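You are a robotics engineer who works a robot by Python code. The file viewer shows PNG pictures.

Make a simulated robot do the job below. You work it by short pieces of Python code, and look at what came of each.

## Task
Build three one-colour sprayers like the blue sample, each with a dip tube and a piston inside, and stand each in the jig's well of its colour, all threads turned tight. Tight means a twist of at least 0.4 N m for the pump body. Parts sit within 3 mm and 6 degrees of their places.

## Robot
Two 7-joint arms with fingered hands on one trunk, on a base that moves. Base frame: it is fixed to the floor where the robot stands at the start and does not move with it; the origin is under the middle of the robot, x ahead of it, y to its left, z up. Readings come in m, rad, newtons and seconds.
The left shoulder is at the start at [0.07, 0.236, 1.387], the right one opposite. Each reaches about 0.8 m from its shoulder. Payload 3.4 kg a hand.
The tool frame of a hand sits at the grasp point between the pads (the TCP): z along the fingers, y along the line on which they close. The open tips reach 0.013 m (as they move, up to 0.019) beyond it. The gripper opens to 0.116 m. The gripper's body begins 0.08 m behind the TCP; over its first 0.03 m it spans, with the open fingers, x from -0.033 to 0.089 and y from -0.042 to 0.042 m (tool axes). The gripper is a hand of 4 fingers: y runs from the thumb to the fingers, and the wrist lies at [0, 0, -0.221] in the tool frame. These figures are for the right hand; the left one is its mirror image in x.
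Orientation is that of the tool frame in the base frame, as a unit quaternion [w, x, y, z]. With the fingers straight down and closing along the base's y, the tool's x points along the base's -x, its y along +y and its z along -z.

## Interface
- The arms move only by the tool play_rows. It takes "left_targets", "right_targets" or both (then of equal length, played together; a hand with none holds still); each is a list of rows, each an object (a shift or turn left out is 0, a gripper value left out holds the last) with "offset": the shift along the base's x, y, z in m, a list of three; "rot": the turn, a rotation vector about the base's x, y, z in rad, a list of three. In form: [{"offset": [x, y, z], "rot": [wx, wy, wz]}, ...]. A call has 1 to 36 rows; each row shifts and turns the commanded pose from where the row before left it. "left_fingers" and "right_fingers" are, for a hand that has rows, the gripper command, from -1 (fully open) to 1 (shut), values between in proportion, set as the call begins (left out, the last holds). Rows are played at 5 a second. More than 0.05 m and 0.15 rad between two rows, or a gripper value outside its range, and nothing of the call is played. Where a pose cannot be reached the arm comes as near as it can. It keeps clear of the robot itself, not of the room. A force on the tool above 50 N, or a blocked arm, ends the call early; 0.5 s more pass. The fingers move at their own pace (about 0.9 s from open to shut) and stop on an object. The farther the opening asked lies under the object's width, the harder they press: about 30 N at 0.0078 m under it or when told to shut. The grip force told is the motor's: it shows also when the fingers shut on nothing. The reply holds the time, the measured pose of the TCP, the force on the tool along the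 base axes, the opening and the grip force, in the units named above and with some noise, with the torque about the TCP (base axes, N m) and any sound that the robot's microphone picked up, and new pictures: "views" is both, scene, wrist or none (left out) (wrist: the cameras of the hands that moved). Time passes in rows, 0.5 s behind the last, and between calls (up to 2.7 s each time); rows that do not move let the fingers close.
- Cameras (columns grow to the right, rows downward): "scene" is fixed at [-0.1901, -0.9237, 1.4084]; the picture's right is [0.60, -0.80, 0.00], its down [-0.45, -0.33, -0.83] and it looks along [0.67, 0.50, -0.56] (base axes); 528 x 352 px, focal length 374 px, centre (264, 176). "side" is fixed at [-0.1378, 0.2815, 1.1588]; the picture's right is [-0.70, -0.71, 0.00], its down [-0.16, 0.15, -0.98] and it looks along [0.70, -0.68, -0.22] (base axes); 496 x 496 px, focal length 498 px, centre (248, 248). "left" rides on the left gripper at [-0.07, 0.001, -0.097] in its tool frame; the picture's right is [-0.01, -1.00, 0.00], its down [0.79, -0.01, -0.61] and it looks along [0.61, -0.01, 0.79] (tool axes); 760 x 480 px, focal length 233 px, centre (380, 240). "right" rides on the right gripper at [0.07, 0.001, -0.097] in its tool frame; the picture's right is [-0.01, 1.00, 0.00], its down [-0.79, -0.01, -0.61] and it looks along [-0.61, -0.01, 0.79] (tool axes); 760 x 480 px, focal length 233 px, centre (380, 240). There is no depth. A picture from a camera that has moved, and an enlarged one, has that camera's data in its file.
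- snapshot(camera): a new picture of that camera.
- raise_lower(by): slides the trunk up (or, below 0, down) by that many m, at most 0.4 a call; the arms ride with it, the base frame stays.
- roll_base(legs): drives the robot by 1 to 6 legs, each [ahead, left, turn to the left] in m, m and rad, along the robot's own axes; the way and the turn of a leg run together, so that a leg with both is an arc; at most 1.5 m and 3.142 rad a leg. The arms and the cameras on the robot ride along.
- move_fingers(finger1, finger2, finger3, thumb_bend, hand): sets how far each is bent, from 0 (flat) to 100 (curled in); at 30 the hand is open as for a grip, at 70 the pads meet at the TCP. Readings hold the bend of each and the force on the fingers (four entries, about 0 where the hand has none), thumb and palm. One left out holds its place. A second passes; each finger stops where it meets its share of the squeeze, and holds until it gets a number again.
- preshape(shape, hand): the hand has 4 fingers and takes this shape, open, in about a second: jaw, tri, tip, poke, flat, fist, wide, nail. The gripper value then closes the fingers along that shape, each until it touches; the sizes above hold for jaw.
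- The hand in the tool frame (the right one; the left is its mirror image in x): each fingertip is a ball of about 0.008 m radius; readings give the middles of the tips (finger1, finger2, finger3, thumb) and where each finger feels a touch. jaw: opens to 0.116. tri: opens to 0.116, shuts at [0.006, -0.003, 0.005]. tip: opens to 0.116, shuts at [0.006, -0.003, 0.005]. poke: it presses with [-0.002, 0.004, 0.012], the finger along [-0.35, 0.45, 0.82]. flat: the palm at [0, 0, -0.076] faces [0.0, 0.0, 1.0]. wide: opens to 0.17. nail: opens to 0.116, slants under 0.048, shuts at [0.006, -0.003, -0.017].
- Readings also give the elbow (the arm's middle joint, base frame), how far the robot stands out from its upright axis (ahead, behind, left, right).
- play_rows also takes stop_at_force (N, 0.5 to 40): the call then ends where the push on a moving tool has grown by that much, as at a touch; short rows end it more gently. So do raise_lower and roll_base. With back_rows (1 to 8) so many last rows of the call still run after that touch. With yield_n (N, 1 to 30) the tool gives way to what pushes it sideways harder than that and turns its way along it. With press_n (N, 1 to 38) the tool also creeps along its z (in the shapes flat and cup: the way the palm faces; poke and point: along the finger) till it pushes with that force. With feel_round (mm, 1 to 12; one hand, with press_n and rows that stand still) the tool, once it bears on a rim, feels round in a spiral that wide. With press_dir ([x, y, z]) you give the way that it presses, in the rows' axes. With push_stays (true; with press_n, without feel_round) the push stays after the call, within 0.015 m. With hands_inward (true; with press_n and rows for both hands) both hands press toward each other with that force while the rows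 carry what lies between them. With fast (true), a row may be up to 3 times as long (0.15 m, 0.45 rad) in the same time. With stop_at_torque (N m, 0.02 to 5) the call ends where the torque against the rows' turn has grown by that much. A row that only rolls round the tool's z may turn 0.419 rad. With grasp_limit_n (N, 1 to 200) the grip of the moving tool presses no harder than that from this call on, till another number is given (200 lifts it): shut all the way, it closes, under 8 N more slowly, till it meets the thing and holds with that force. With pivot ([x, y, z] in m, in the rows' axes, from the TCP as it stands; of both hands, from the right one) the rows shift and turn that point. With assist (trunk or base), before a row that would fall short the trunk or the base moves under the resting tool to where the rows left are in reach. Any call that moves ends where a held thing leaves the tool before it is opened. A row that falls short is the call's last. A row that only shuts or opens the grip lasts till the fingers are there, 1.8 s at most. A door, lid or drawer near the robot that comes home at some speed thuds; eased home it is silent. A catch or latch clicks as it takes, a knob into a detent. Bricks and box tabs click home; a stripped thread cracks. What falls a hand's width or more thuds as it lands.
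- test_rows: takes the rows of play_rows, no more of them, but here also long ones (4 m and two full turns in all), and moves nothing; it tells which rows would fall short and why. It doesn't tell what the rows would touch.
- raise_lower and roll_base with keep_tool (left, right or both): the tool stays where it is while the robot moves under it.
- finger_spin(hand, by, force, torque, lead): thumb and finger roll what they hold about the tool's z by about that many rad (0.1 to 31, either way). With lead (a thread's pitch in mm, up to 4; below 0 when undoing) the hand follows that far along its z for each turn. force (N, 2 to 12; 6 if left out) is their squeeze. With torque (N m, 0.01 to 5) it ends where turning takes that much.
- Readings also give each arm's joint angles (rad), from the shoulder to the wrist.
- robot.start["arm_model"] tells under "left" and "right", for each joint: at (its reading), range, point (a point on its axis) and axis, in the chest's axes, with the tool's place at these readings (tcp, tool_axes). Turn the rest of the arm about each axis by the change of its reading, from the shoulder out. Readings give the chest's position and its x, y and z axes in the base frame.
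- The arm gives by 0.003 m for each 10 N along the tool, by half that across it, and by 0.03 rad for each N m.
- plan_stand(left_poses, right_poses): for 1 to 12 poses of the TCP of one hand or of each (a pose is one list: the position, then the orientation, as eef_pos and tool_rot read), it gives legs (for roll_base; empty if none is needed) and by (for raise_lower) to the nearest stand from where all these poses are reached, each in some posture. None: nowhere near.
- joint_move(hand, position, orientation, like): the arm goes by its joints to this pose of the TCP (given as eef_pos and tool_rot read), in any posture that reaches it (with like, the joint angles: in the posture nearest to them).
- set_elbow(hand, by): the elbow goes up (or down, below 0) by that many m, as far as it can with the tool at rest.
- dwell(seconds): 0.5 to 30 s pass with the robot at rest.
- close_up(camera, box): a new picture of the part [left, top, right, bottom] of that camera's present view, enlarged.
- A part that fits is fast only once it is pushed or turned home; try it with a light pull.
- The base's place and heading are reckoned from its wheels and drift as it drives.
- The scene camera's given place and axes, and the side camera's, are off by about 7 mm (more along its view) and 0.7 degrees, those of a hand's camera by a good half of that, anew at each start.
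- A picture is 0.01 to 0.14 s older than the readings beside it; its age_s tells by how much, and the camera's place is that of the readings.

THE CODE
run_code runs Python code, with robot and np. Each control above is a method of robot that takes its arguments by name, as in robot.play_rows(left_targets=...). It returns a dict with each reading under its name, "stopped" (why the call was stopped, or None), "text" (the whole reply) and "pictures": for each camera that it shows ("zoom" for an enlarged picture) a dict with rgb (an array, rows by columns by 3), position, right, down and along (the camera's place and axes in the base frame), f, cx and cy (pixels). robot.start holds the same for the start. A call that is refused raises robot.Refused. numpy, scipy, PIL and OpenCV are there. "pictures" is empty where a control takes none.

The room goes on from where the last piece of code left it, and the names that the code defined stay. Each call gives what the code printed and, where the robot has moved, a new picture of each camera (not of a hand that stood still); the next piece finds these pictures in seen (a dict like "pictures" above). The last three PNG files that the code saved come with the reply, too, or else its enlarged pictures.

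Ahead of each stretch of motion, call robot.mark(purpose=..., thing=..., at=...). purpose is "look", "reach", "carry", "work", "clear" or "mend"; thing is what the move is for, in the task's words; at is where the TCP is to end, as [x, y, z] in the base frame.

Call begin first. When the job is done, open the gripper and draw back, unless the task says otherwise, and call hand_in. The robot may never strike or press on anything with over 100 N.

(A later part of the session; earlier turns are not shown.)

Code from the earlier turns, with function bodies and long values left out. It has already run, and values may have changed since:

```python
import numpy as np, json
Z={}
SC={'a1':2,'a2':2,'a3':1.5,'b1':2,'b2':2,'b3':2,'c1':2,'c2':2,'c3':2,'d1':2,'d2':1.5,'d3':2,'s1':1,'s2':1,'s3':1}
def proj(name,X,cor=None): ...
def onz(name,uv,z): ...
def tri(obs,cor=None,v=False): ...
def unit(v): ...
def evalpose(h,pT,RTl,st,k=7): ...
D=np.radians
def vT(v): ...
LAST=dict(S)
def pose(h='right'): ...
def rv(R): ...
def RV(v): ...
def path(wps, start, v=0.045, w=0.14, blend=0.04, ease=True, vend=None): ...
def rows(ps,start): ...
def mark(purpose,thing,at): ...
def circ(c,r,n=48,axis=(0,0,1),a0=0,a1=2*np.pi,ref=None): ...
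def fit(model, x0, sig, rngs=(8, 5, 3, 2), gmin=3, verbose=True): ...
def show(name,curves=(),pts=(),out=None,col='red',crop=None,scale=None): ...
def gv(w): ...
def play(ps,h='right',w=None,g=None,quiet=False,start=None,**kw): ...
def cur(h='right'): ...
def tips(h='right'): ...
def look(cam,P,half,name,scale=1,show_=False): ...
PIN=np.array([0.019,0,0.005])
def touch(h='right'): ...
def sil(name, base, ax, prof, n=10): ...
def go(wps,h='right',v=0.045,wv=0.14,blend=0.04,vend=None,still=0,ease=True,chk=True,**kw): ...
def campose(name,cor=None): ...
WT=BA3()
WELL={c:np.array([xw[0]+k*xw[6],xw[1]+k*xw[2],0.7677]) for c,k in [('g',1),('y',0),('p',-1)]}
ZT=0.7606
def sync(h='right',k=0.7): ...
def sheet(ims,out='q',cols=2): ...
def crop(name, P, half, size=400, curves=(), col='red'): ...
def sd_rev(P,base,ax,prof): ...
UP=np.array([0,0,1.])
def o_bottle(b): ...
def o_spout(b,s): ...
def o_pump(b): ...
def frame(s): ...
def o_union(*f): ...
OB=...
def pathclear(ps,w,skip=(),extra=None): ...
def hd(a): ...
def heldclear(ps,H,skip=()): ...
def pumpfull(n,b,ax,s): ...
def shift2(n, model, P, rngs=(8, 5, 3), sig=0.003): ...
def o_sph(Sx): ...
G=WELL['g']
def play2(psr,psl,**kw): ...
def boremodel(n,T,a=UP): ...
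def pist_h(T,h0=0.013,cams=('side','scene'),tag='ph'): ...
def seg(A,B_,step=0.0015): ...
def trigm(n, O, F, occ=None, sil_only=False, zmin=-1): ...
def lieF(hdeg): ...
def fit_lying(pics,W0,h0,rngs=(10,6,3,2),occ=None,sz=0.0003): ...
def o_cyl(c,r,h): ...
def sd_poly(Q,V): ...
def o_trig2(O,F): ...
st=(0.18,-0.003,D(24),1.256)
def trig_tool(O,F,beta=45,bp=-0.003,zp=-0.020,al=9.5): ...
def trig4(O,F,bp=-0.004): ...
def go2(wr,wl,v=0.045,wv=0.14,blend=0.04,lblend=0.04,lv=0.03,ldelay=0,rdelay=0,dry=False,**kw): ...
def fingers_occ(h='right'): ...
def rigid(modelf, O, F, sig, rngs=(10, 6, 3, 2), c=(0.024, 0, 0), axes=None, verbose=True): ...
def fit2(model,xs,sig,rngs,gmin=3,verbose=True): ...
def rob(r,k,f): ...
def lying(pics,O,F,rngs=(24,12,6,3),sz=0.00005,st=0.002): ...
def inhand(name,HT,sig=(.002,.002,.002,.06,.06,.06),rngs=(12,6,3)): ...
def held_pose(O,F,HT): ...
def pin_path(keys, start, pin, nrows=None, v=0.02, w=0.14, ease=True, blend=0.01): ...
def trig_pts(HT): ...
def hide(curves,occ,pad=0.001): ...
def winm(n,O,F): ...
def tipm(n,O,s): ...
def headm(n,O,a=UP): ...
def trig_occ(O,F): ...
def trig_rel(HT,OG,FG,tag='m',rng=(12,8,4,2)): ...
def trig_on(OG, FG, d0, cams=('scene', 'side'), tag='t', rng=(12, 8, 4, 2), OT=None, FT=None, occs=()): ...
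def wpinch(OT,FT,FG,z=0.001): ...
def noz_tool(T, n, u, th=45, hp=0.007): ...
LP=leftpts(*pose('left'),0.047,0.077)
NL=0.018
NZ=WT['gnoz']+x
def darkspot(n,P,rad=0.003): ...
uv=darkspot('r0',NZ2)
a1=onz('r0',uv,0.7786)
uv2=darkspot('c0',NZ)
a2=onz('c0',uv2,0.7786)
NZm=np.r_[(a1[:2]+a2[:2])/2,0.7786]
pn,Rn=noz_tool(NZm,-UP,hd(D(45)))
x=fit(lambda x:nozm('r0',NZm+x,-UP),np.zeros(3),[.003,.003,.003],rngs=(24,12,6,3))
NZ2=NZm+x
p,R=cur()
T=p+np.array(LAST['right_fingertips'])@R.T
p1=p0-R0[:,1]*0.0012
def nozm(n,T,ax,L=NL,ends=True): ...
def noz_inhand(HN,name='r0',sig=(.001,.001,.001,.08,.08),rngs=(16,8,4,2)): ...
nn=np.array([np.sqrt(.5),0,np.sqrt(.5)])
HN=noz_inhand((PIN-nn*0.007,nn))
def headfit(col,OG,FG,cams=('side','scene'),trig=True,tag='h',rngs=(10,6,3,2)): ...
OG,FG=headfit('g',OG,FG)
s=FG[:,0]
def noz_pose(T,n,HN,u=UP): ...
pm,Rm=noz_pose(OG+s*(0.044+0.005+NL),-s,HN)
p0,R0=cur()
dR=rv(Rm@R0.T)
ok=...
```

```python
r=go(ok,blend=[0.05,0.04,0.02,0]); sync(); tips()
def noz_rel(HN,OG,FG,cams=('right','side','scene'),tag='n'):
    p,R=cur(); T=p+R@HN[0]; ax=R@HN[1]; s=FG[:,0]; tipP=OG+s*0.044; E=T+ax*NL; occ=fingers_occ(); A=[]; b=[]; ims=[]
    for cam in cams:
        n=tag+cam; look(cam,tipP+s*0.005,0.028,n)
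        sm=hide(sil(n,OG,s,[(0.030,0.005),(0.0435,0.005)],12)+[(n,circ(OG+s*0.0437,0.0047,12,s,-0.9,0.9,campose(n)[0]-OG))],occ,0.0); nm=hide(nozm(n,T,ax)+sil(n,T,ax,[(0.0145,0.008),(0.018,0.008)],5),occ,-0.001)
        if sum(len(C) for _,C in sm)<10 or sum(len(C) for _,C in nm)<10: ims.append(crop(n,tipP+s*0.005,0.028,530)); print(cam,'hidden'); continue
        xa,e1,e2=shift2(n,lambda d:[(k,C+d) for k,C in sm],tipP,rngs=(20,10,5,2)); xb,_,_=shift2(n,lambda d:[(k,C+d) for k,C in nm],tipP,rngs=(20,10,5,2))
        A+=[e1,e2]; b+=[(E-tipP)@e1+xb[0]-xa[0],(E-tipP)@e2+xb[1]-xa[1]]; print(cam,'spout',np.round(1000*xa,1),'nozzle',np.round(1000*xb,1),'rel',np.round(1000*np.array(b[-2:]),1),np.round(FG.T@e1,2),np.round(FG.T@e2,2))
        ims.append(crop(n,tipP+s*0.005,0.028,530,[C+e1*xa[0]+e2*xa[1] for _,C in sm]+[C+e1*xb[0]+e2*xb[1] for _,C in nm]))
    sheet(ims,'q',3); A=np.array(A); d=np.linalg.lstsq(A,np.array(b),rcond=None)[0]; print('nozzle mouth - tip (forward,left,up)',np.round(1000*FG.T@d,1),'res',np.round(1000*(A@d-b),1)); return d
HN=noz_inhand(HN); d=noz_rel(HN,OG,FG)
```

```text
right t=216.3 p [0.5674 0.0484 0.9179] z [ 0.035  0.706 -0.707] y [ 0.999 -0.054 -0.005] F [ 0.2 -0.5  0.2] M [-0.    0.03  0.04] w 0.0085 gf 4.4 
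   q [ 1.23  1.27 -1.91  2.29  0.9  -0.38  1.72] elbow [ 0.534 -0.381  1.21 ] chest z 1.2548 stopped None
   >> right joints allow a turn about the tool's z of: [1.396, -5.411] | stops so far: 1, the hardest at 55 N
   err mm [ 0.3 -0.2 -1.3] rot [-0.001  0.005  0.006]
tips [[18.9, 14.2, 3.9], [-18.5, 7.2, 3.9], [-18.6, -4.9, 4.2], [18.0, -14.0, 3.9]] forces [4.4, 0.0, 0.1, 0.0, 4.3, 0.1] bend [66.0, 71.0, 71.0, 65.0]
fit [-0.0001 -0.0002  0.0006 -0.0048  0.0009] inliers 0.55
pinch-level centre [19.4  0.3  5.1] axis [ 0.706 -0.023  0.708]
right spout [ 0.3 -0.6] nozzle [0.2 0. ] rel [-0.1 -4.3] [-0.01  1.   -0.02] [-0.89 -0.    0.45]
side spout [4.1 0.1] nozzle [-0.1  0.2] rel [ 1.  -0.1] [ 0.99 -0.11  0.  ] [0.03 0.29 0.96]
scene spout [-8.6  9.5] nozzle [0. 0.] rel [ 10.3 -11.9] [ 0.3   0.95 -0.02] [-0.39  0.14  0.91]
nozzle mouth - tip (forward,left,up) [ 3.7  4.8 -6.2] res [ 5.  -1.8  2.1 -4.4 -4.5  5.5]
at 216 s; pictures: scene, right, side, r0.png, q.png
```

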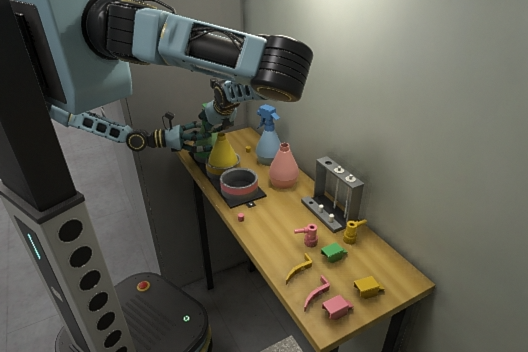

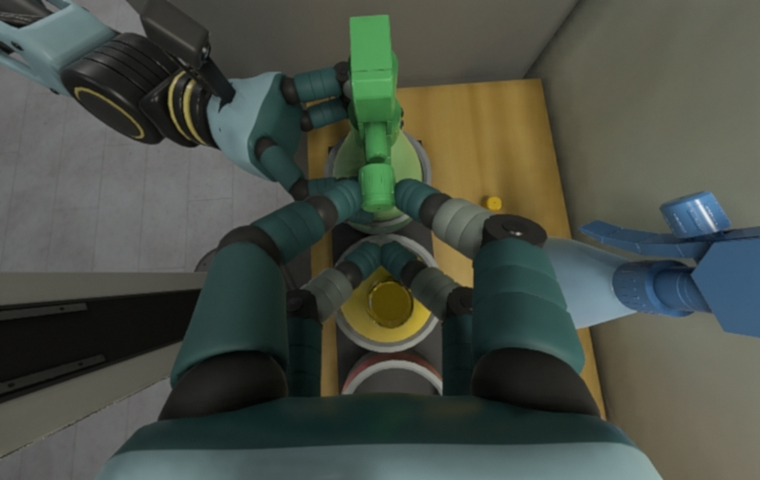

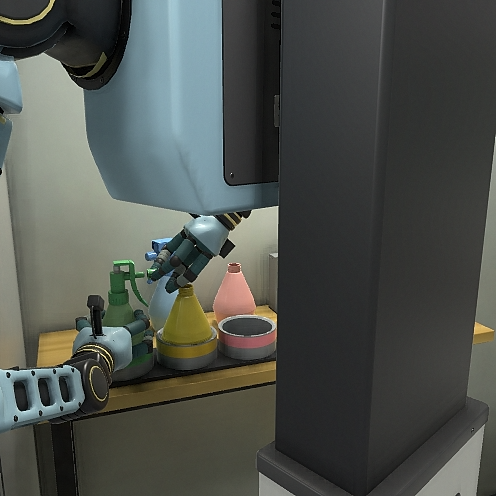

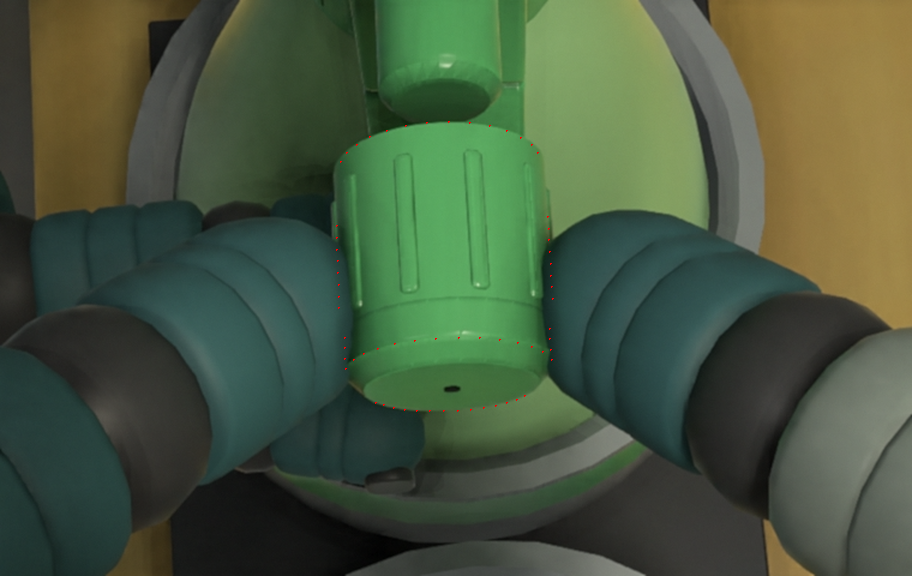

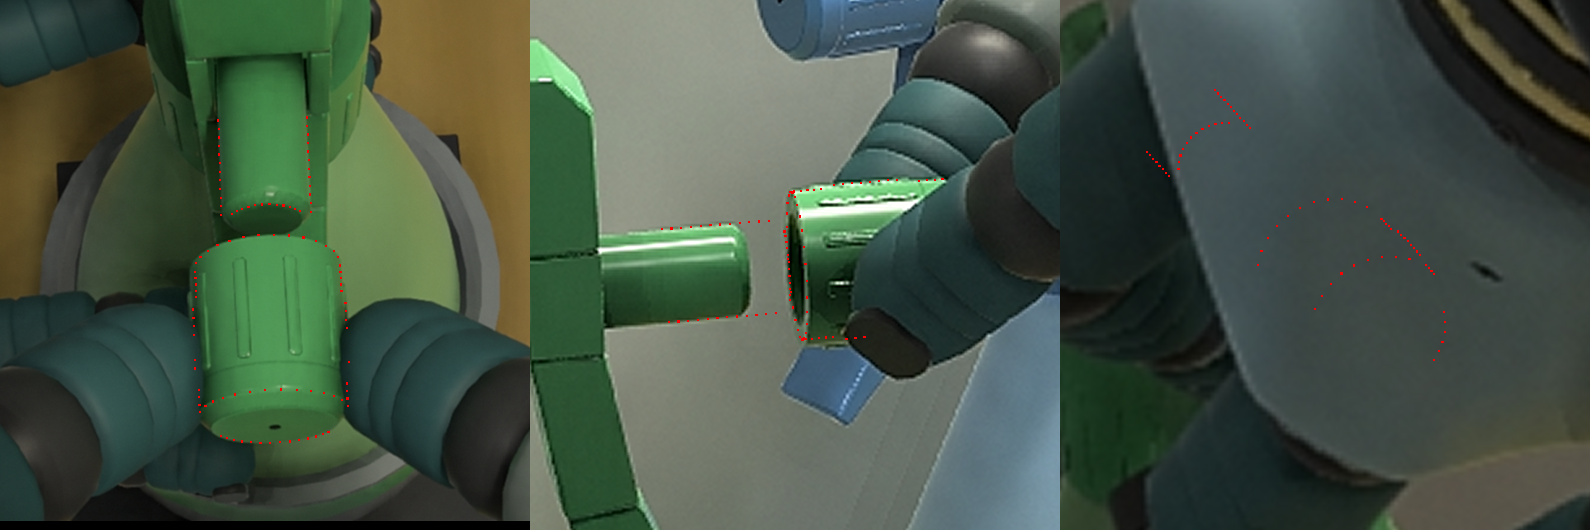

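```python
p0,R0=cur(); p1=p0+[0,0,0.0003]; P0n=p0.copy()
ps=[(p1-s*x,R0) for x in np.r_[0.002,np.arange(0.005,0.0221,0.002)]]
mark('work','green nozzle',p1-s*0.0185); r=play(ps,stop_at_force=4); tips(); touch(); print('moved',np.round(1000*FG.T@(pose()[0]-p0),1),'left F',vT(LAST['left_wrist_force']))
c=OG+s*0.035
for cam in('right','side'): look(cam,c,0.03,'n'+cam)
sheet([crop('n'+cam,c,0.03,700) for cam in('right','side')],'q',2)
```

```text
right t=219.0 p [0.5693 0.0667 0.9212] z [ 0.035  0.706 -0.707] y [ 0.999 -0.054 -0.005] F [ 0.4 -2.3  0.2] M [0.02 0.03 0.03] w 0.0086 gf 5.0 
   q [ 1.21  1.2  -1.86  2.27  0.87 -0.42  1.79] elbow [ 0.547 -0.367  1.201] chest z 1.2548 stopped stopped in row 10 (right hand): the force on the tool changed by as much as was asked; the commanded pose now lies on the row's line, as far along as the tool got
   >> right joints allow a turn about the tool's z of: [1.396, -5.76] | stops so far: 1, the hardest at 55 N | stopped in row 10 (right hand): the force on the tool changed by as much as was asked; the commanded pose now lies on the row's line, as far along as the tool got
tips [[18.9, 14.2, 3.9], [-18.5, 7.2, 3.9], [-18.6, -4.9, 4.2], [18.0, -14.0, 3.9]] forces [4.4, 0.1, 0.0, 0.0, 5.0, 0.0] bend [66.0, 71.0, 71.0, 65.0]
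{'right_touch': [[0.0191, 0.0076, 0.0031], None, None, [0.0174, -0.0073, 0.0044]]}
moved [-18.4   1.3   2.9] left F [ 0.9339 -0.1334  2.4   ]
at 219 s; pictures: scene, right, left, side, q.png
```

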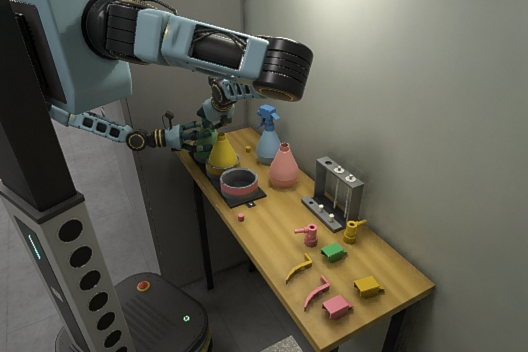

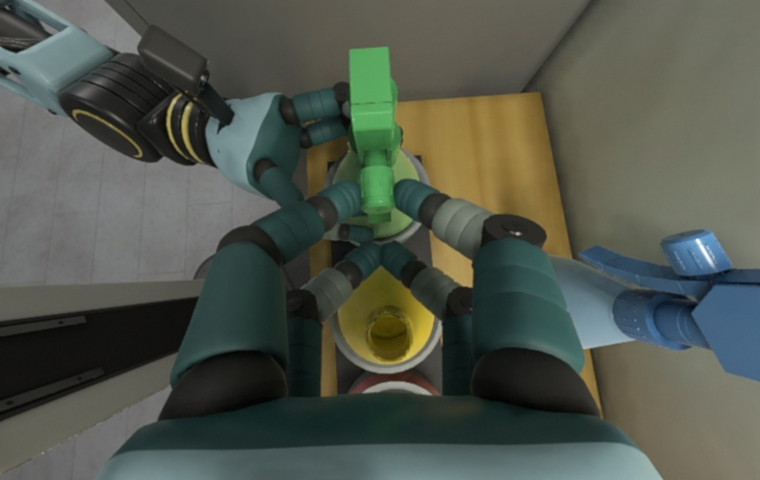

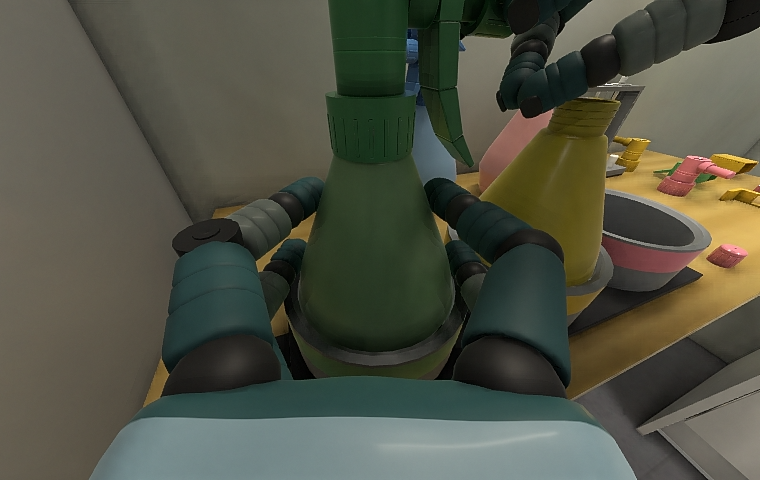

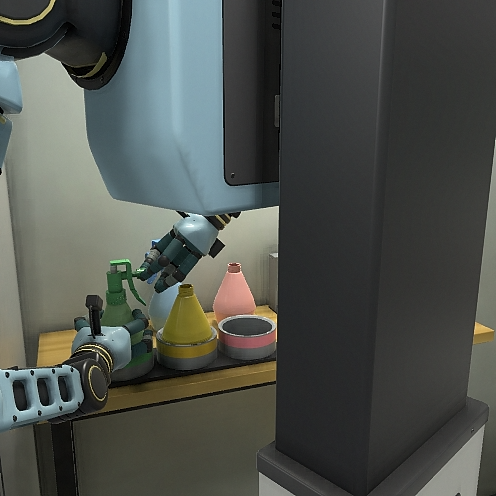

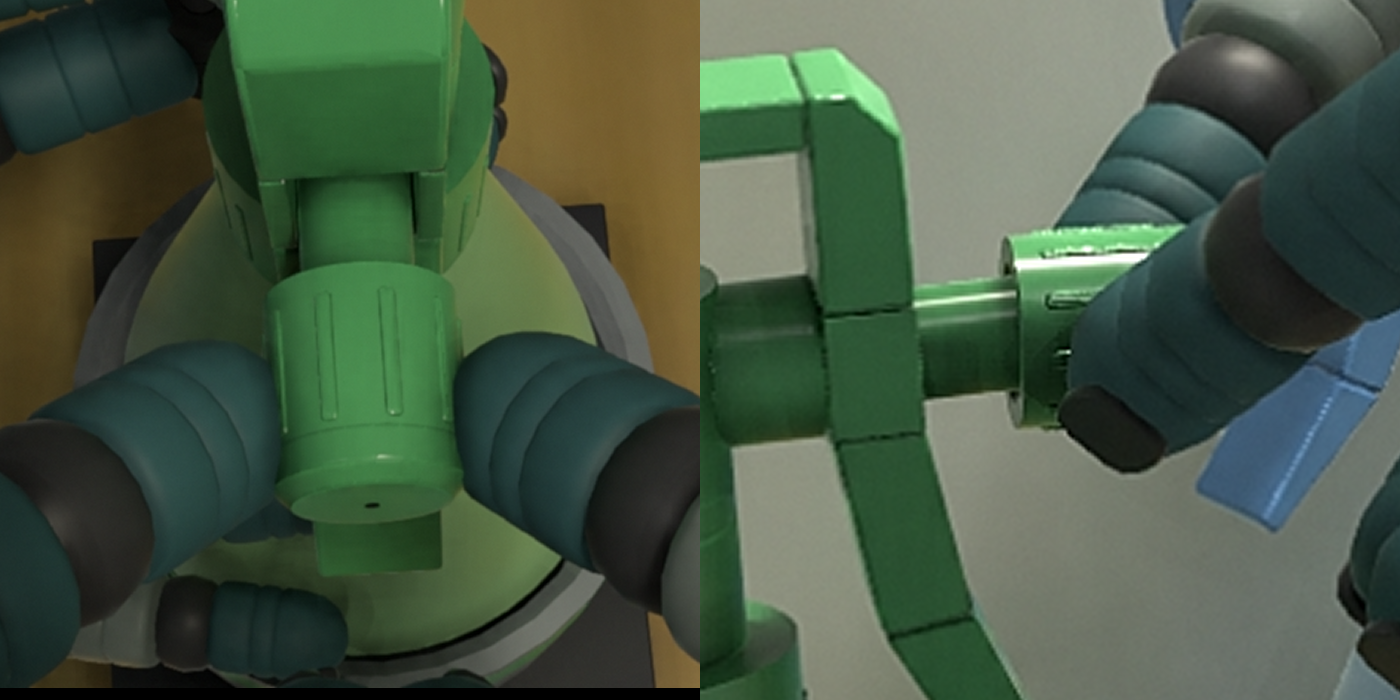

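```python
play2([cur()]*2,[cur('left')]*2,left_fingers=1,right_fingers=1,grasp_limit_n=13); tips(); tips('left'); sync()
p0,R0=cur(); ps=[(p0-s*x+[0,0,0.1*x],R0) for x in np.arange(0.001,0.0091,0.001)]
r=play(ps,stop_at_force=8); tips(); touch(); print('moved',np.round(1000*FG.T@(pose()[0]-P0n),1),'left F',vT(LAST['left_wrist_force']))
for cam in('right','side'): look(cam,c,0.03,'n'+cam)
sheet([crop('n'+cam,c-s*0.005,0.03,700) for cam in('right','side')],'q',2)
```

```text
right t=219.9 p [0.5691 0.0669 0.921 ] z [ 0.035  0.706 -0.707] y [ 0.999 -0.054 -0.005] F [-0.9 -1.6 -0.2] M [ 0.02 -0.    0.01] w 0.0086 gf 13.3 
   q [ 1.21  1.2  -1.86  2.27  0.87 -0.42  1.79] elbow [ 0.547 -0.367  1.201] chest z 1.2548 stopped None
   >> left joints allow a turn about the tool's z of: [5.411, -2.094] | right joints allow a turn about the tool's z of: [1.396, -5.76] | stops so far: 1, the hardest at 55 N
left t=219.9 p [0.5708 0.1283 0.8449] z [ 0.933 -0.359 -0.004] y [ 0.359  0.933 -0.008] F [1.3 0.3 3.3] M [-0.02  0.02  0.02] w 0.0544 gf 13.3 
   q [ 0.01  0.43 -1.    1.5   0.62  0.44  1.25] elbow [0.132 0.335 0.994] chest z 1.2548 stopped None
   >> left joints allow a turn about the tool's z of: [5.411, -2.094] | right joints allow a turn about the tool's z of: [1.396, -5.76] | stops so far: 1, the hardest at 55 N
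tips [[18.9, 14.2, 3.9], [-18.9, 5.9, 4.0], [-19.0, -4.4, 4.1], [17.5, -11.5, 4.1]] forces [11.5, 0.2, 0.0, 0.1, 12.5, 0.1] bend [66.0, 71.0, 72.0, 66.0]
tips [[-19.7, 30.2, 3.9], [19.4, 45.6, 5.0], [18.7, -45.6, 4.9], [-18.6, -29.0, 4.5]] forces [11.8, 10.6, 11.0, 0.1, 10.3, 0.0] bend [55.0, 45.0, 44.0, 55.0]
right t=221.8 p [0.5695 0.0711 0.9213] z [ 0.039  0.709 -0.704] y [ 0.998 -0.055 -0.   ] F [-1.  -6.6  1.4] M [ 0.09 -0.01  0.  ] w 0.0089 gf 12.8 
   q [ 1.2   1.18 -1.85  2.26  0.85 -0.43  1.82] elbow [ 0.548 -0.364  1.199] chest z 1.255 stopped None
   >> right joints allow a turn about the tool's z of: [1.396, -5.76] | stops so far: 1, the hardest at 55 N
   err mm [-0.1 -4.8 -0.7] rot [ 0.004 -0.005 -0.001]
tips [[18.4, 12.5, 3.7], [-18.9, 5.9, 4.0], [-19.0, -4.4, 4.1], [18.0, -12.4, 3.6]] forces [12.2, 0.0, 0.0, 0.1, 13.4, 0.0] bend [67.0, 71.0, 72.0, 65.0]
{'right_touch': [[0.0177, 0.0095, 0.0031], None, None, [0.0182, -0.0071, 0.0047]]}
moved [-22.7   1.3   3. ] left F [0.4226 4.2334 4.4   ]
at 222 s; pictures: scene, right, left, side, q.png
```

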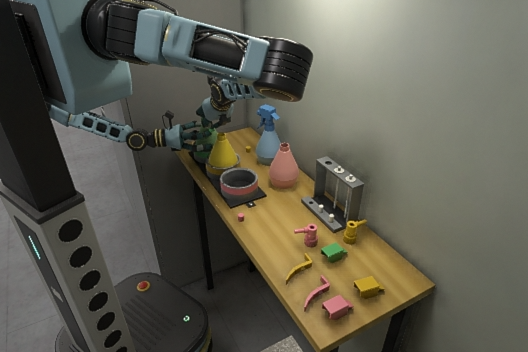

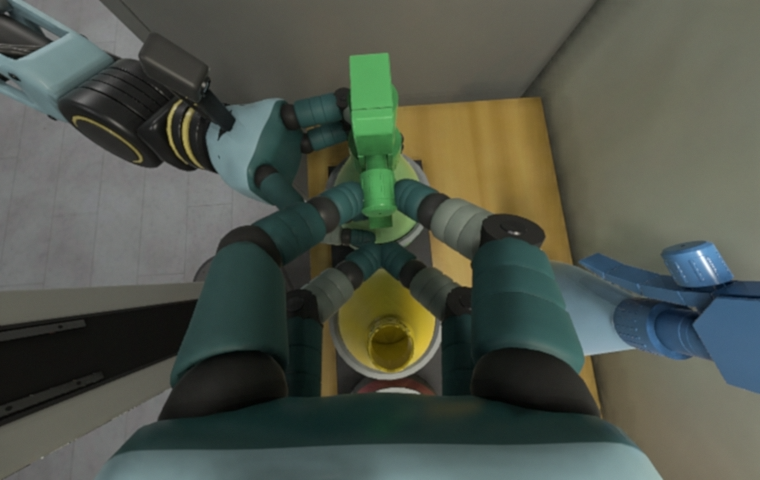

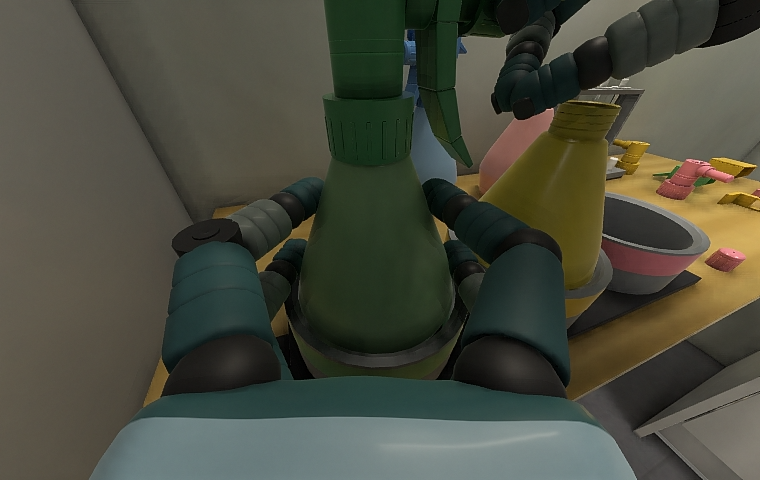

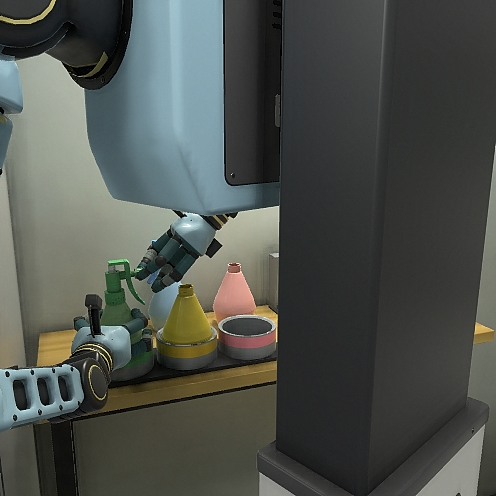

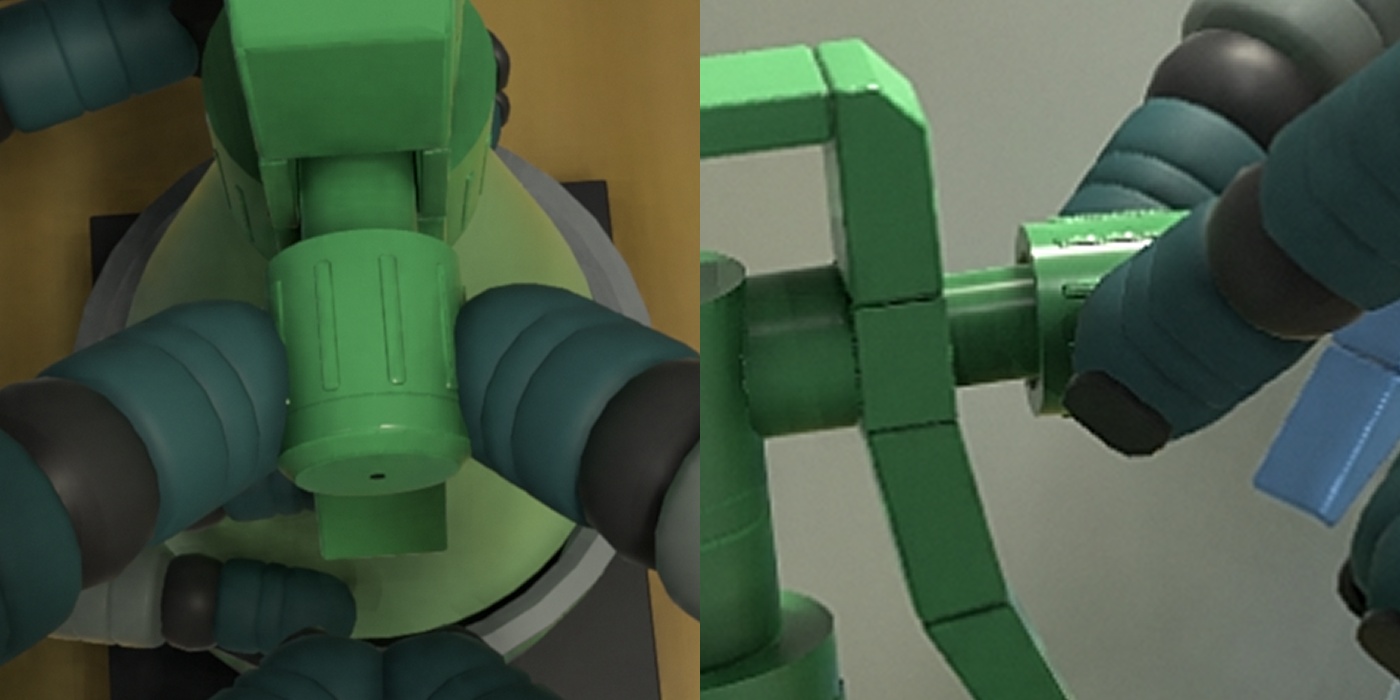

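```python
def nozgap(tag='n',cams=('side',),g0=0.0078,O0=None,F0=None):
    # fit the head, then the nozzle's place along the spout
    occ=np.concatenate([fingers_occ(h) for h in ('right','left')]); O0=OG if O0 is None else O0; F0=FG if F0 is None else F0; n=tag+cams[0]; look(cams[0],O0+F0[:,0]*0.02,0.04,n)
    v=unit(O0-campose(n)[0]); e1=unit(np.cross(v,UP)); ax=np.array([e1,np.cross(e1,v),v]).T
    O,F,mm=rigid(lambda O,F:hide(trigm(n,O,F)+headm(n,O,F[:,2])[1:3],occ),O0,F0,(.006,.003,.00005,.005,.005,.06),(30,16,8,4,2),c=(0,0,0),axes=ax,verbose=False)
    m=lambda x:[(n,circ(O+F[:,0]*(0.028+x[0]),0.008,24,F[:,0],-1.3,1.3,campose(n)[0]-O))]
    x=fit(m,[g0],[.003],rngs=(14,8,4,2),verbose=False); print('gap trigger-nozzle %.1f mm'%(1000*x[0]),'head moved',np.round(1000*F0.T@(O-O0),1),'pitch %.1f'%np.degrees(np.arcsin(F[2,0])))
    return x[0],crop(n,O+F[:,0]*0.02,0.04,700,[C for _,C in mm+m(x)])
g1,im1=nozgap(O0=OG-s*0.008+[0,0,0.001],F0=RV(FG[:,1]*-0.05)@FG)
p0,R0=cur(); ps=[(p0-s*x+[0,0,0.1*x],R0) for x in np.arange(0.001,0.0091,0.001)]
r=play(ps,stop_at_force=6.5); tips(); print('moved',np.round(1000*FG.T@(pose()[0]-P0n),1),'left F',vT(LAST['left_wrist_force']))
g2,im2=nozgap(O0=OG-s*0.011+[0,0,0.002],F0=RV(FG[:,1]*-0.07)@FG,g0=0.0065); sheet([im1,im2],'q',2)
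```

```text
gap trigger-nozzle 7.8 mm head moved [1.  0.  0.2] pitch 2.5
right t=224.2 p [0.5676 0.08   0.9221] z [ 0.037  0.709 -0.705] y [ 0.998 -0.056 -0.004] F [-1.3 -9.1  3. ] M [ 0.18 -0.01  0.01] w 0.0084 gf 12.8 
   q [ 1.19  1.15 -1.83  2.25  0.84 -0.44  1.84] elbow [ 0.553 -0.355  1.197] chest z 1.255 stopped None
   >> right joints allow a turn about the tool's z of: [1.396, -5.934] | heard: snap | stops so far: 1, the hardest at 55 N
   err mm [-2.3 -4.8 -0.8] rot [ 0.003 -0.001 -0.002]
tips [[18.4, 12.8, 3.1], [-18.9, 5.9, 4.0], [-19.0, -4.4, 4.1], [18.5, -12.3, 3.5]] forces [13.5, 0.1, 0.0, 0.0, 14.0, 0.0] bend [67.0, 71.0, 72.0, 65.0]
moved [-31.5  -0.9   3.8] left F [0.9727 5.4611 5.7   ]
gap trigger-nozzle 4.0 mm head moved [ 1.4 -0.2 -0.7] pitch 3.7
at 224 s; pictures: scene, right, left, side, q.png
```

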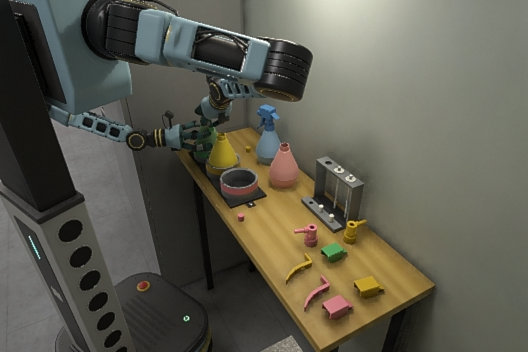

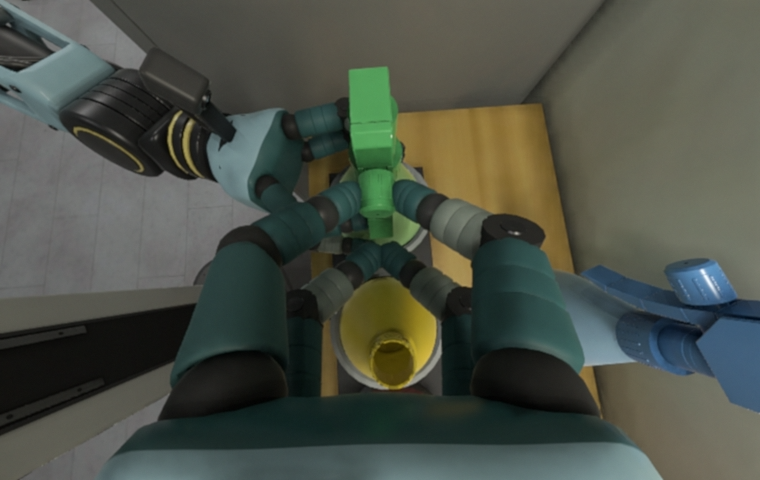

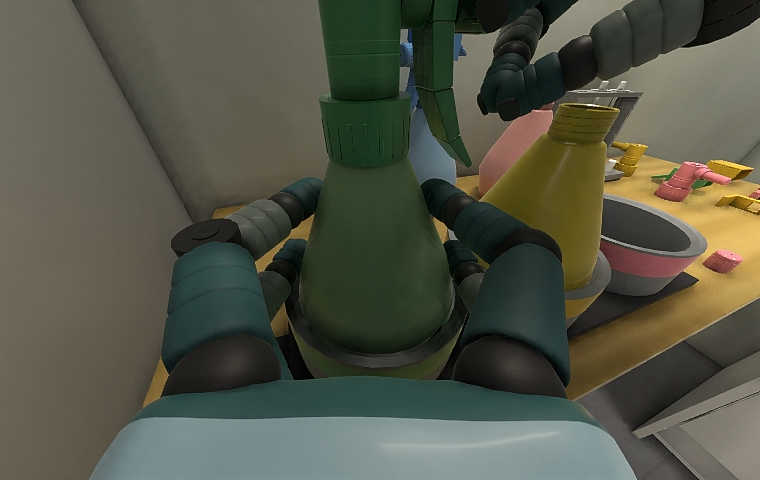

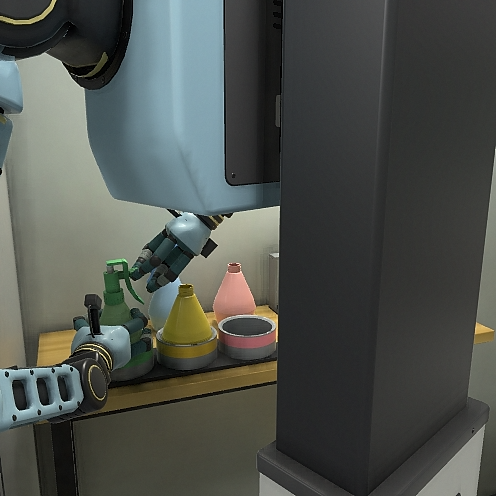

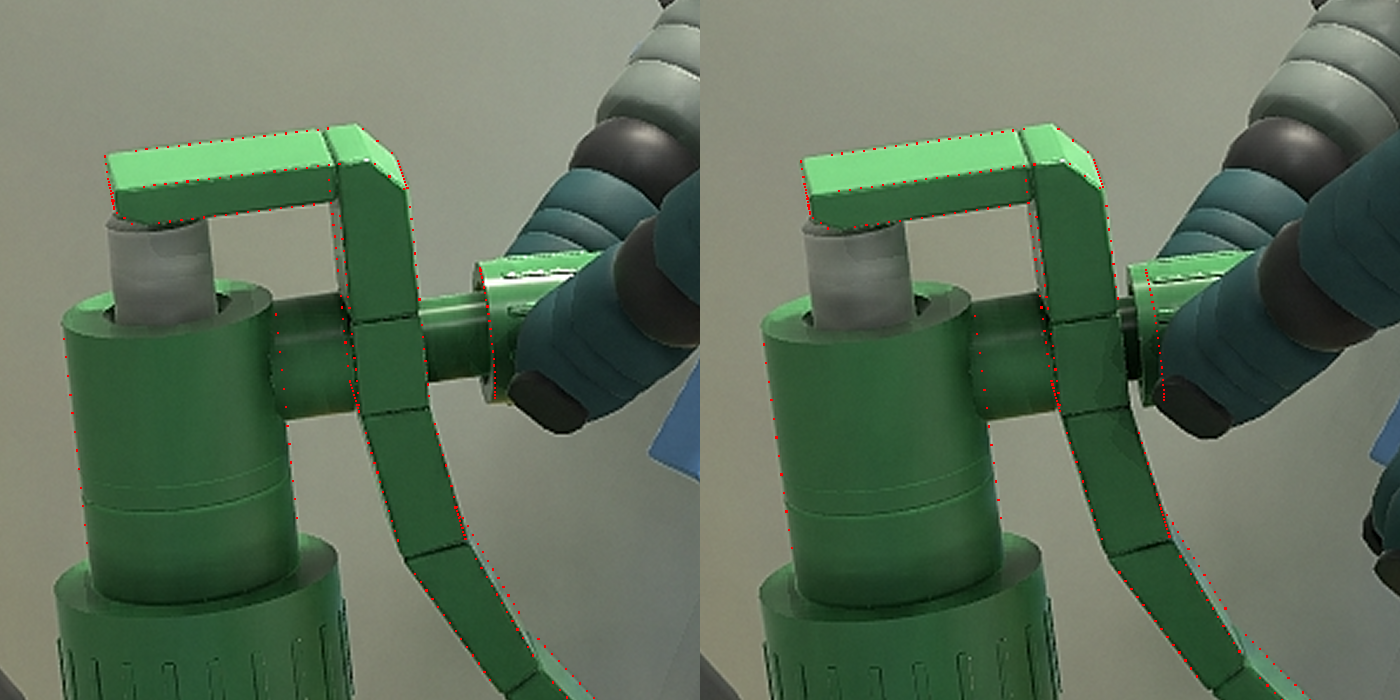

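```python
p0,R0=cur(); pe=P0n-s*0.0145+[0,0,0.0]
ps=path([(pe,R0)],cur(),v=0.005); r=play(ps); tips(); print('moved',np.round(1000*FG.T@(pose()[0]-P0n),1),'left F',vT(LAST['left_wrist_force']))
g3,im3=nozgap(O0=OG+s*0.002,g0=0.0028); sheet([im3],'q',2)
```

```text
right t=226.0 p [0.5677 0.0644 0.9185] z [ 0.038  0.708 -0.706] y [ 0.998 -0.055 -0.002] F [0.7 7.  3.3] M [-0.03  0.01 -0.01] w 0.0078 gf 13.0 
   q [ 1.18  1.21 -1.85  2.27  0.86 -0.41  1.79] elbow [ 0.541 -0.367  1.202] chest z 1.2533 stopped None
   >> right joints allow a turn about the tool's z of: [1.396, -5.76] | stops so far: 1, the hardest at 55 N
   err mm [-0.1  1.5  0.2] rot [ 0.002 -0.004 -0.001]
tips [[19.2, 12.9, 3.7], [-18.9, 5.9, 4.0], [-19.0, -4.4, 4.1], [19.1, -13.3, 4.4]] forces [12.5, 0.1, 0.0, 0.0, 12.3, 0.0] bend [67.0, 71.0, 72.0, 66.0]
moved [-16.   -0.2   0.2] left F [ 1.2699 -6.3275  4.4   ]
gap trigger-nozzle 0.2 mm head moved [0.8 0.1 0.3] pitch -1.2
at 226 s; pictures: scene, right, left, side, q.png
```

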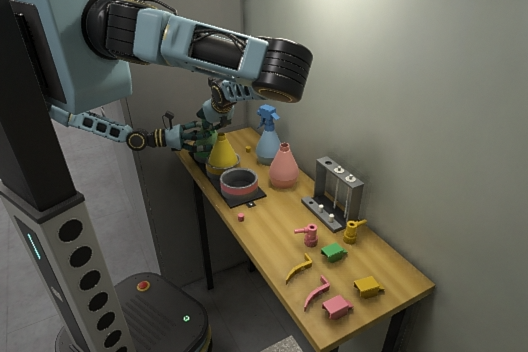

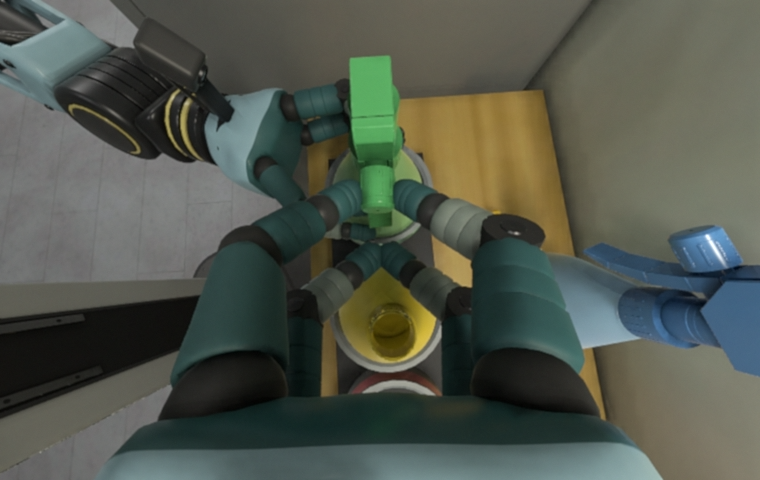

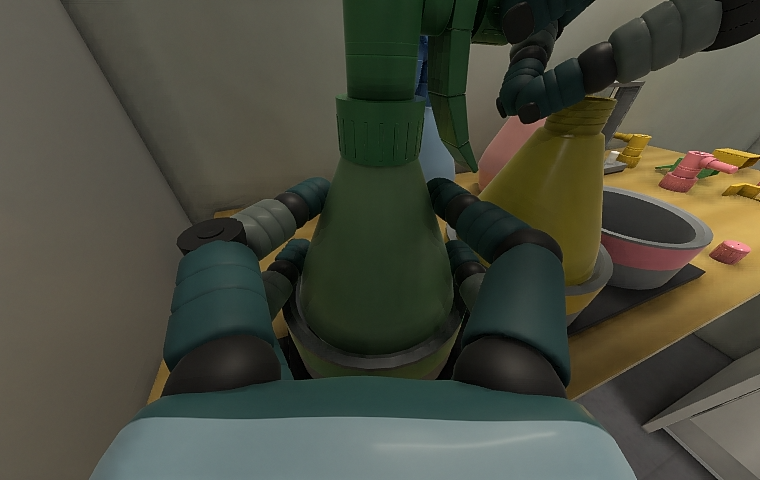

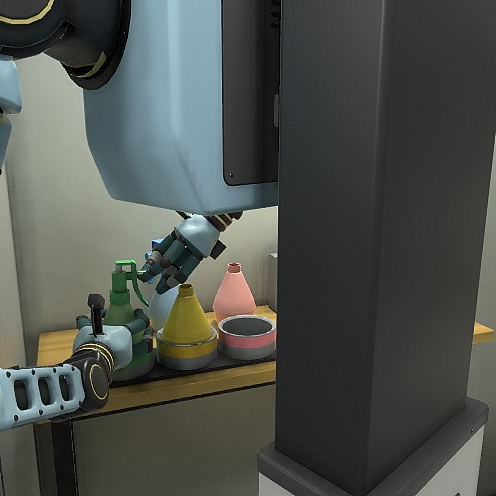

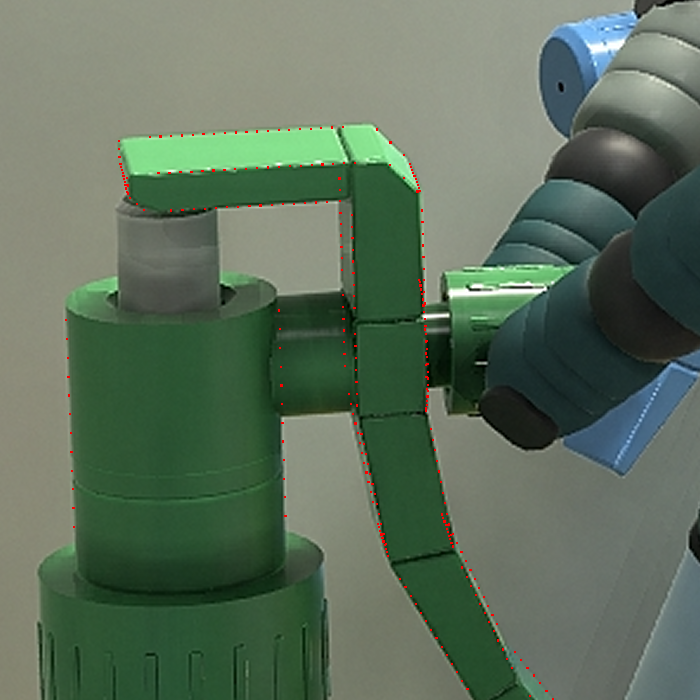

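```python
# shroud frame: origin on the pump axis at spout height when mounted
SA0,SA1,SW,SZ0,SZ1=-0.0145,0.029,0.0145,-0.001,0.029
SHP=np.array([(SA0,SZ1),(SA1,SZ1),(SA1,0.015),(0.013,SZ0),(SA0,SZ0)])
def shroudm(n,O,F):
    o=F.T@(campose(n)[0]-O); sg=1 if o[1]>0 else -1; N=len(SHP); out=[]; P3=lambda i,b:np.array([SHP[i%N][0],b,SHP[i%N][1]]); vis=[]
    for i in range(N):
        d=SHP[(i+1)%N]-SHP[i]; vis.append((o[[0,2]]-SHP[i])@np.array([-d[1],d[0]])>0)
    near=abs(o[1])>SW
    for i in range(N):
        if near or vis[i]: out.append(seg(P3(i,sg*SW),P3(i+1,sg*SW)))
        if vis[i]: out.append(seg(P3(i,-sg*SW),P3(i+1,-sg*SW)))
        if i in(0,1,4) and (vis[i] or vis[i-1]): out.append(seg(P3(i,-SW),P3(i,SW)))
    return [(n,O+C@F.T) for C in out]
SG={}; ims=[]
for c_,k in(('g','gs'),('y','ys'),('p','ps')):
    Cn=np.mean([WT[k+q] for q in('FL','FR','BL','BR')],0); f_=WT[k+'FL']+WT[k+'FR']-WT[k+'BL']-WT[k+'BR']; F=frame(f_); O=np.r_[Cn[:2],ZT+0.001]-F[:,0]*(SA0+SA1)/2
    n='sh'+c_; look('scene',Cn,0.04,n); O,F,mm=rigid(lambda O,F:shroudm(n,O,F),O,F,(.003,.003,.001,.002,.002,.05),(10,6,3,2),c=(0.007,0,0.02)); SG[c_]=(O,F)
    print(c_,O,np.degrees(np.arctan2(F[1,0],F[0,0]))); ims.append(crop(n,Cn-[0,0,.012],0.04,530,[C for _,C in mm]))
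sheet(ims,'q',3)
```

```text
fit [ 0.1 -0.1 -0.1] [-0.   0.  -0.3] [] inliers 0.78
g [ 0.6494 -0.4474  0.7615] 179.70398663455546
fit [ 0.  -0.   0.1] [-0. -0. -1.] [] inliers 0.76
y [ 0.6499 -0.564   0.7617] 168.6561564116287
fit [ 0.   0.2 -0. ] [-0.  -0.  -0.6] [] inliers 0.67
p [ 0.5615 -0.5713  0.7616] 178.5583026829102
at 226 s; pictures: q.png
```

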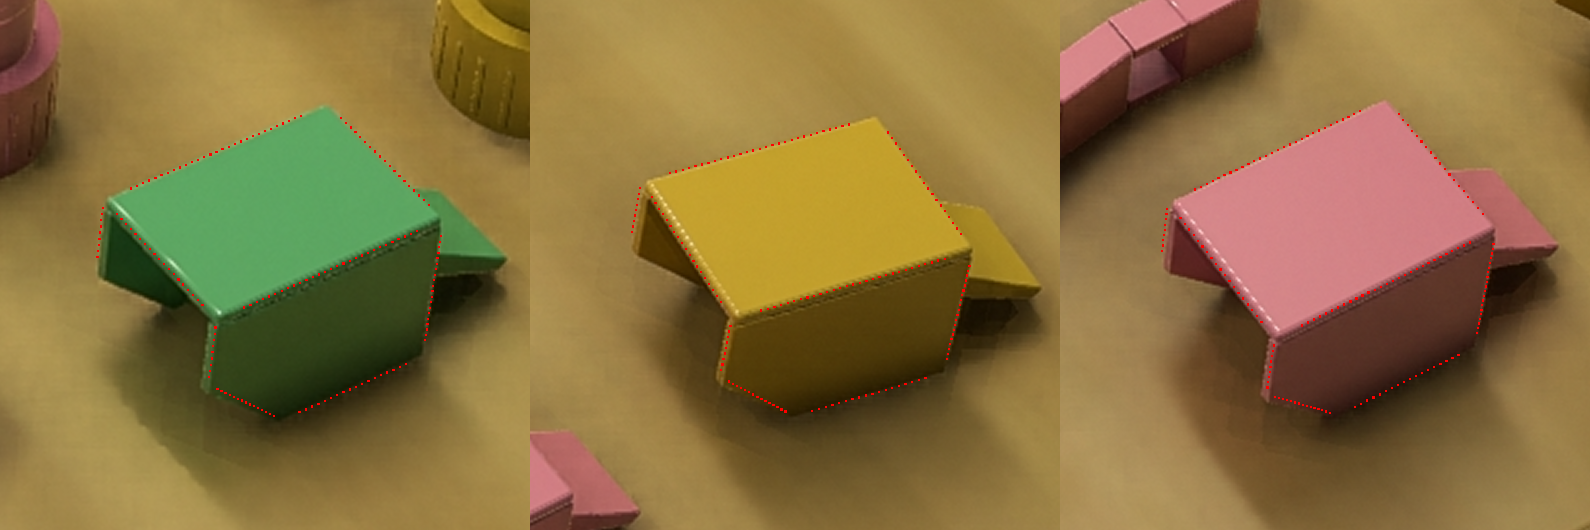

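```python
def shr_tool(O,F,z=0.0215):
    xt=F[:,0]; zt=-F[:,2]; R=np.array([xt,np.cross(zt,xt),zt]).T; return O+F@[0.00725,0,z+0.005],R
for c_ in 'gyp':
    q=shr_tool(*SG[c_]); print(c_,pathclear([q],0.04,skip=(c_+'sh',)),'ik %.2f'%evalpose('right',*q,st)[0])
del OB['gnoz']
OB['gbot']=o_union(o_bottle(G),o_pump(OG-[0,0,.044]),o_trig2(OG,FG),lambda P:sd_rev(P,OG,s,[(0,.007),(.031,.007),(.0311,.0084),(.049,.0084)]))
ph,Rh=shr_tool(*SG['g']); pre=ph+[0,0,0.035]; p0,R0=cur(); p1=P0n-s*0.0185; dR=rv(Rh@R0.T)
wps=[(p1-R0[:,2]*0.03+[0,0,0.02],R0),(np.array([0.59,-0.10,0.975]),RV(dR*0.5)@R0),(pre+[-0.005,0.02,0.075],Rh),(pre,Rh)]
ps=path(wps,(p1,R0),blend=[0.02,0.06,0.04,0]); t=robot.test_rows(right_targets=rows([(p1,R0)]+ps,cur()))['text']
c1=pathclear(ps,0.04,extra={'left':o_sph(LP)}); print(len(ps),c1,t.split('\n')[0])
if 'every row' in t and min(c1.values())>=4:
    mark('clear','green nozzle',p1); play([(p1,R0)]*2,quiet=True)
    play2([cur()],[cur('left')],right_fingers=gv(0.04),left_fingers=1,grasp_limit_n=4); tips('left')
    mark('reach','green shroud',ph); r=play(ps); sync()
    O,F=SG['g']; look('right',O+F@[0.007,0,0.02],0.035,'r0'); occ=fingers_occ()
    O2,F2,mm=rigid(lambda O,F:hide(shroudm('r0',O,F),occ),O,F,(.003,.003,.001,.002,.002,.05),(24,12,6,3),c=(0.007,0,0.02)); show('r0',[C for _,C in mm],scale=1.4)
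```

```text
g {'table': 14, 'ppump': 2, 'ytr': 25} ik 0.78
y {'table': 14, 'psh': 15} ik 0.41
p {'table': 14, 'ptr': 10} ik 0.63
19 {'ybot': 26, 'gbot': 15, 'gsh': 21, 'ppump': 18} every row is in reach
right t=228.6 p [0.5665 0.0665 0.919 ] z [ 0.04   0.706 -0.707] y [ 0.998 -0.058 -0.002] F [ 0.3 -0.1  0.2] M [ 0.   -0.03 -0.01] w 0.04 gf 0.1 
   q [ 1.18  1.2  -1.84  2.27  0.85 -0.42  1.8 ] elbow [ 0.544 -0.369  1.201] chest z 1.2543 stopped None
   >> left joints allow a turn about the tool's z of: [5.411, -2.094] | right joints allow a turn about the tool's z of: [1.396, -5.76] | stops so far: 1, the hardest at 55 N
left t=228.6 p [0.5704 0.1269 0.8449] z [ 0.933 -0.36  -0.003] y [ 0.36   0.933 -0.003] F [ 0.2 -0.5  3.4] M [ 0.04 -0.04  0.  ] w 0.0549 gf 4.2 
   q [ 0.01  0.43 -1.    1.5   0.61  0.44  1.25] elbow [0.128 0.334 0.996] chest z 1.2543 stopped None
   >> left joints allow a turn about the tool's z of: [5.411, -2.094] | right joints allow a turn about the tool's z of: [1.396, -5.76] | stops so far: 1, the hardest at 55 N
tips [[-18.5, 28.4, 4.4], [19.3, 44.7, 3.3], [19.0, -47.3, 5.0], [-18.8, -30.0, 4.7]] forces [3.4, 2.9, 2.7, 0.1, 3.8, 0.0] bend [55.0, 44.0, 43.0, 55.0]
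right t=233.0 p [ 0.6411 -0.448   0.8229] z [-0.002  0.008 -1.   ] y [0.006 1.    0.008] F [ 0.3 -0.3 -0.1] M [ 0.02  0.02 -0.02] w 0.0399 gf 0.1 
   q [ 1.39  1.82 -2.12  1.59  1.62 -0.84 -1.41] elbow [ 0.41  -0.457  1.247] chest z 1.2541 stopped None
   >> right joints allow a turn about the tool's z of: [4.363, -1.571] | stops so far: 1, the hardest at 55 N
   err mm [-1.  -0.6 -0.1] rot [ 0.008  0.002 -0.001]
fit [ 1.7 -1.6 -0.4] [-0.   0.   0.2] [] inliers 0.77
at 233 s; pictures: scene, right, left, side, r0.png
```

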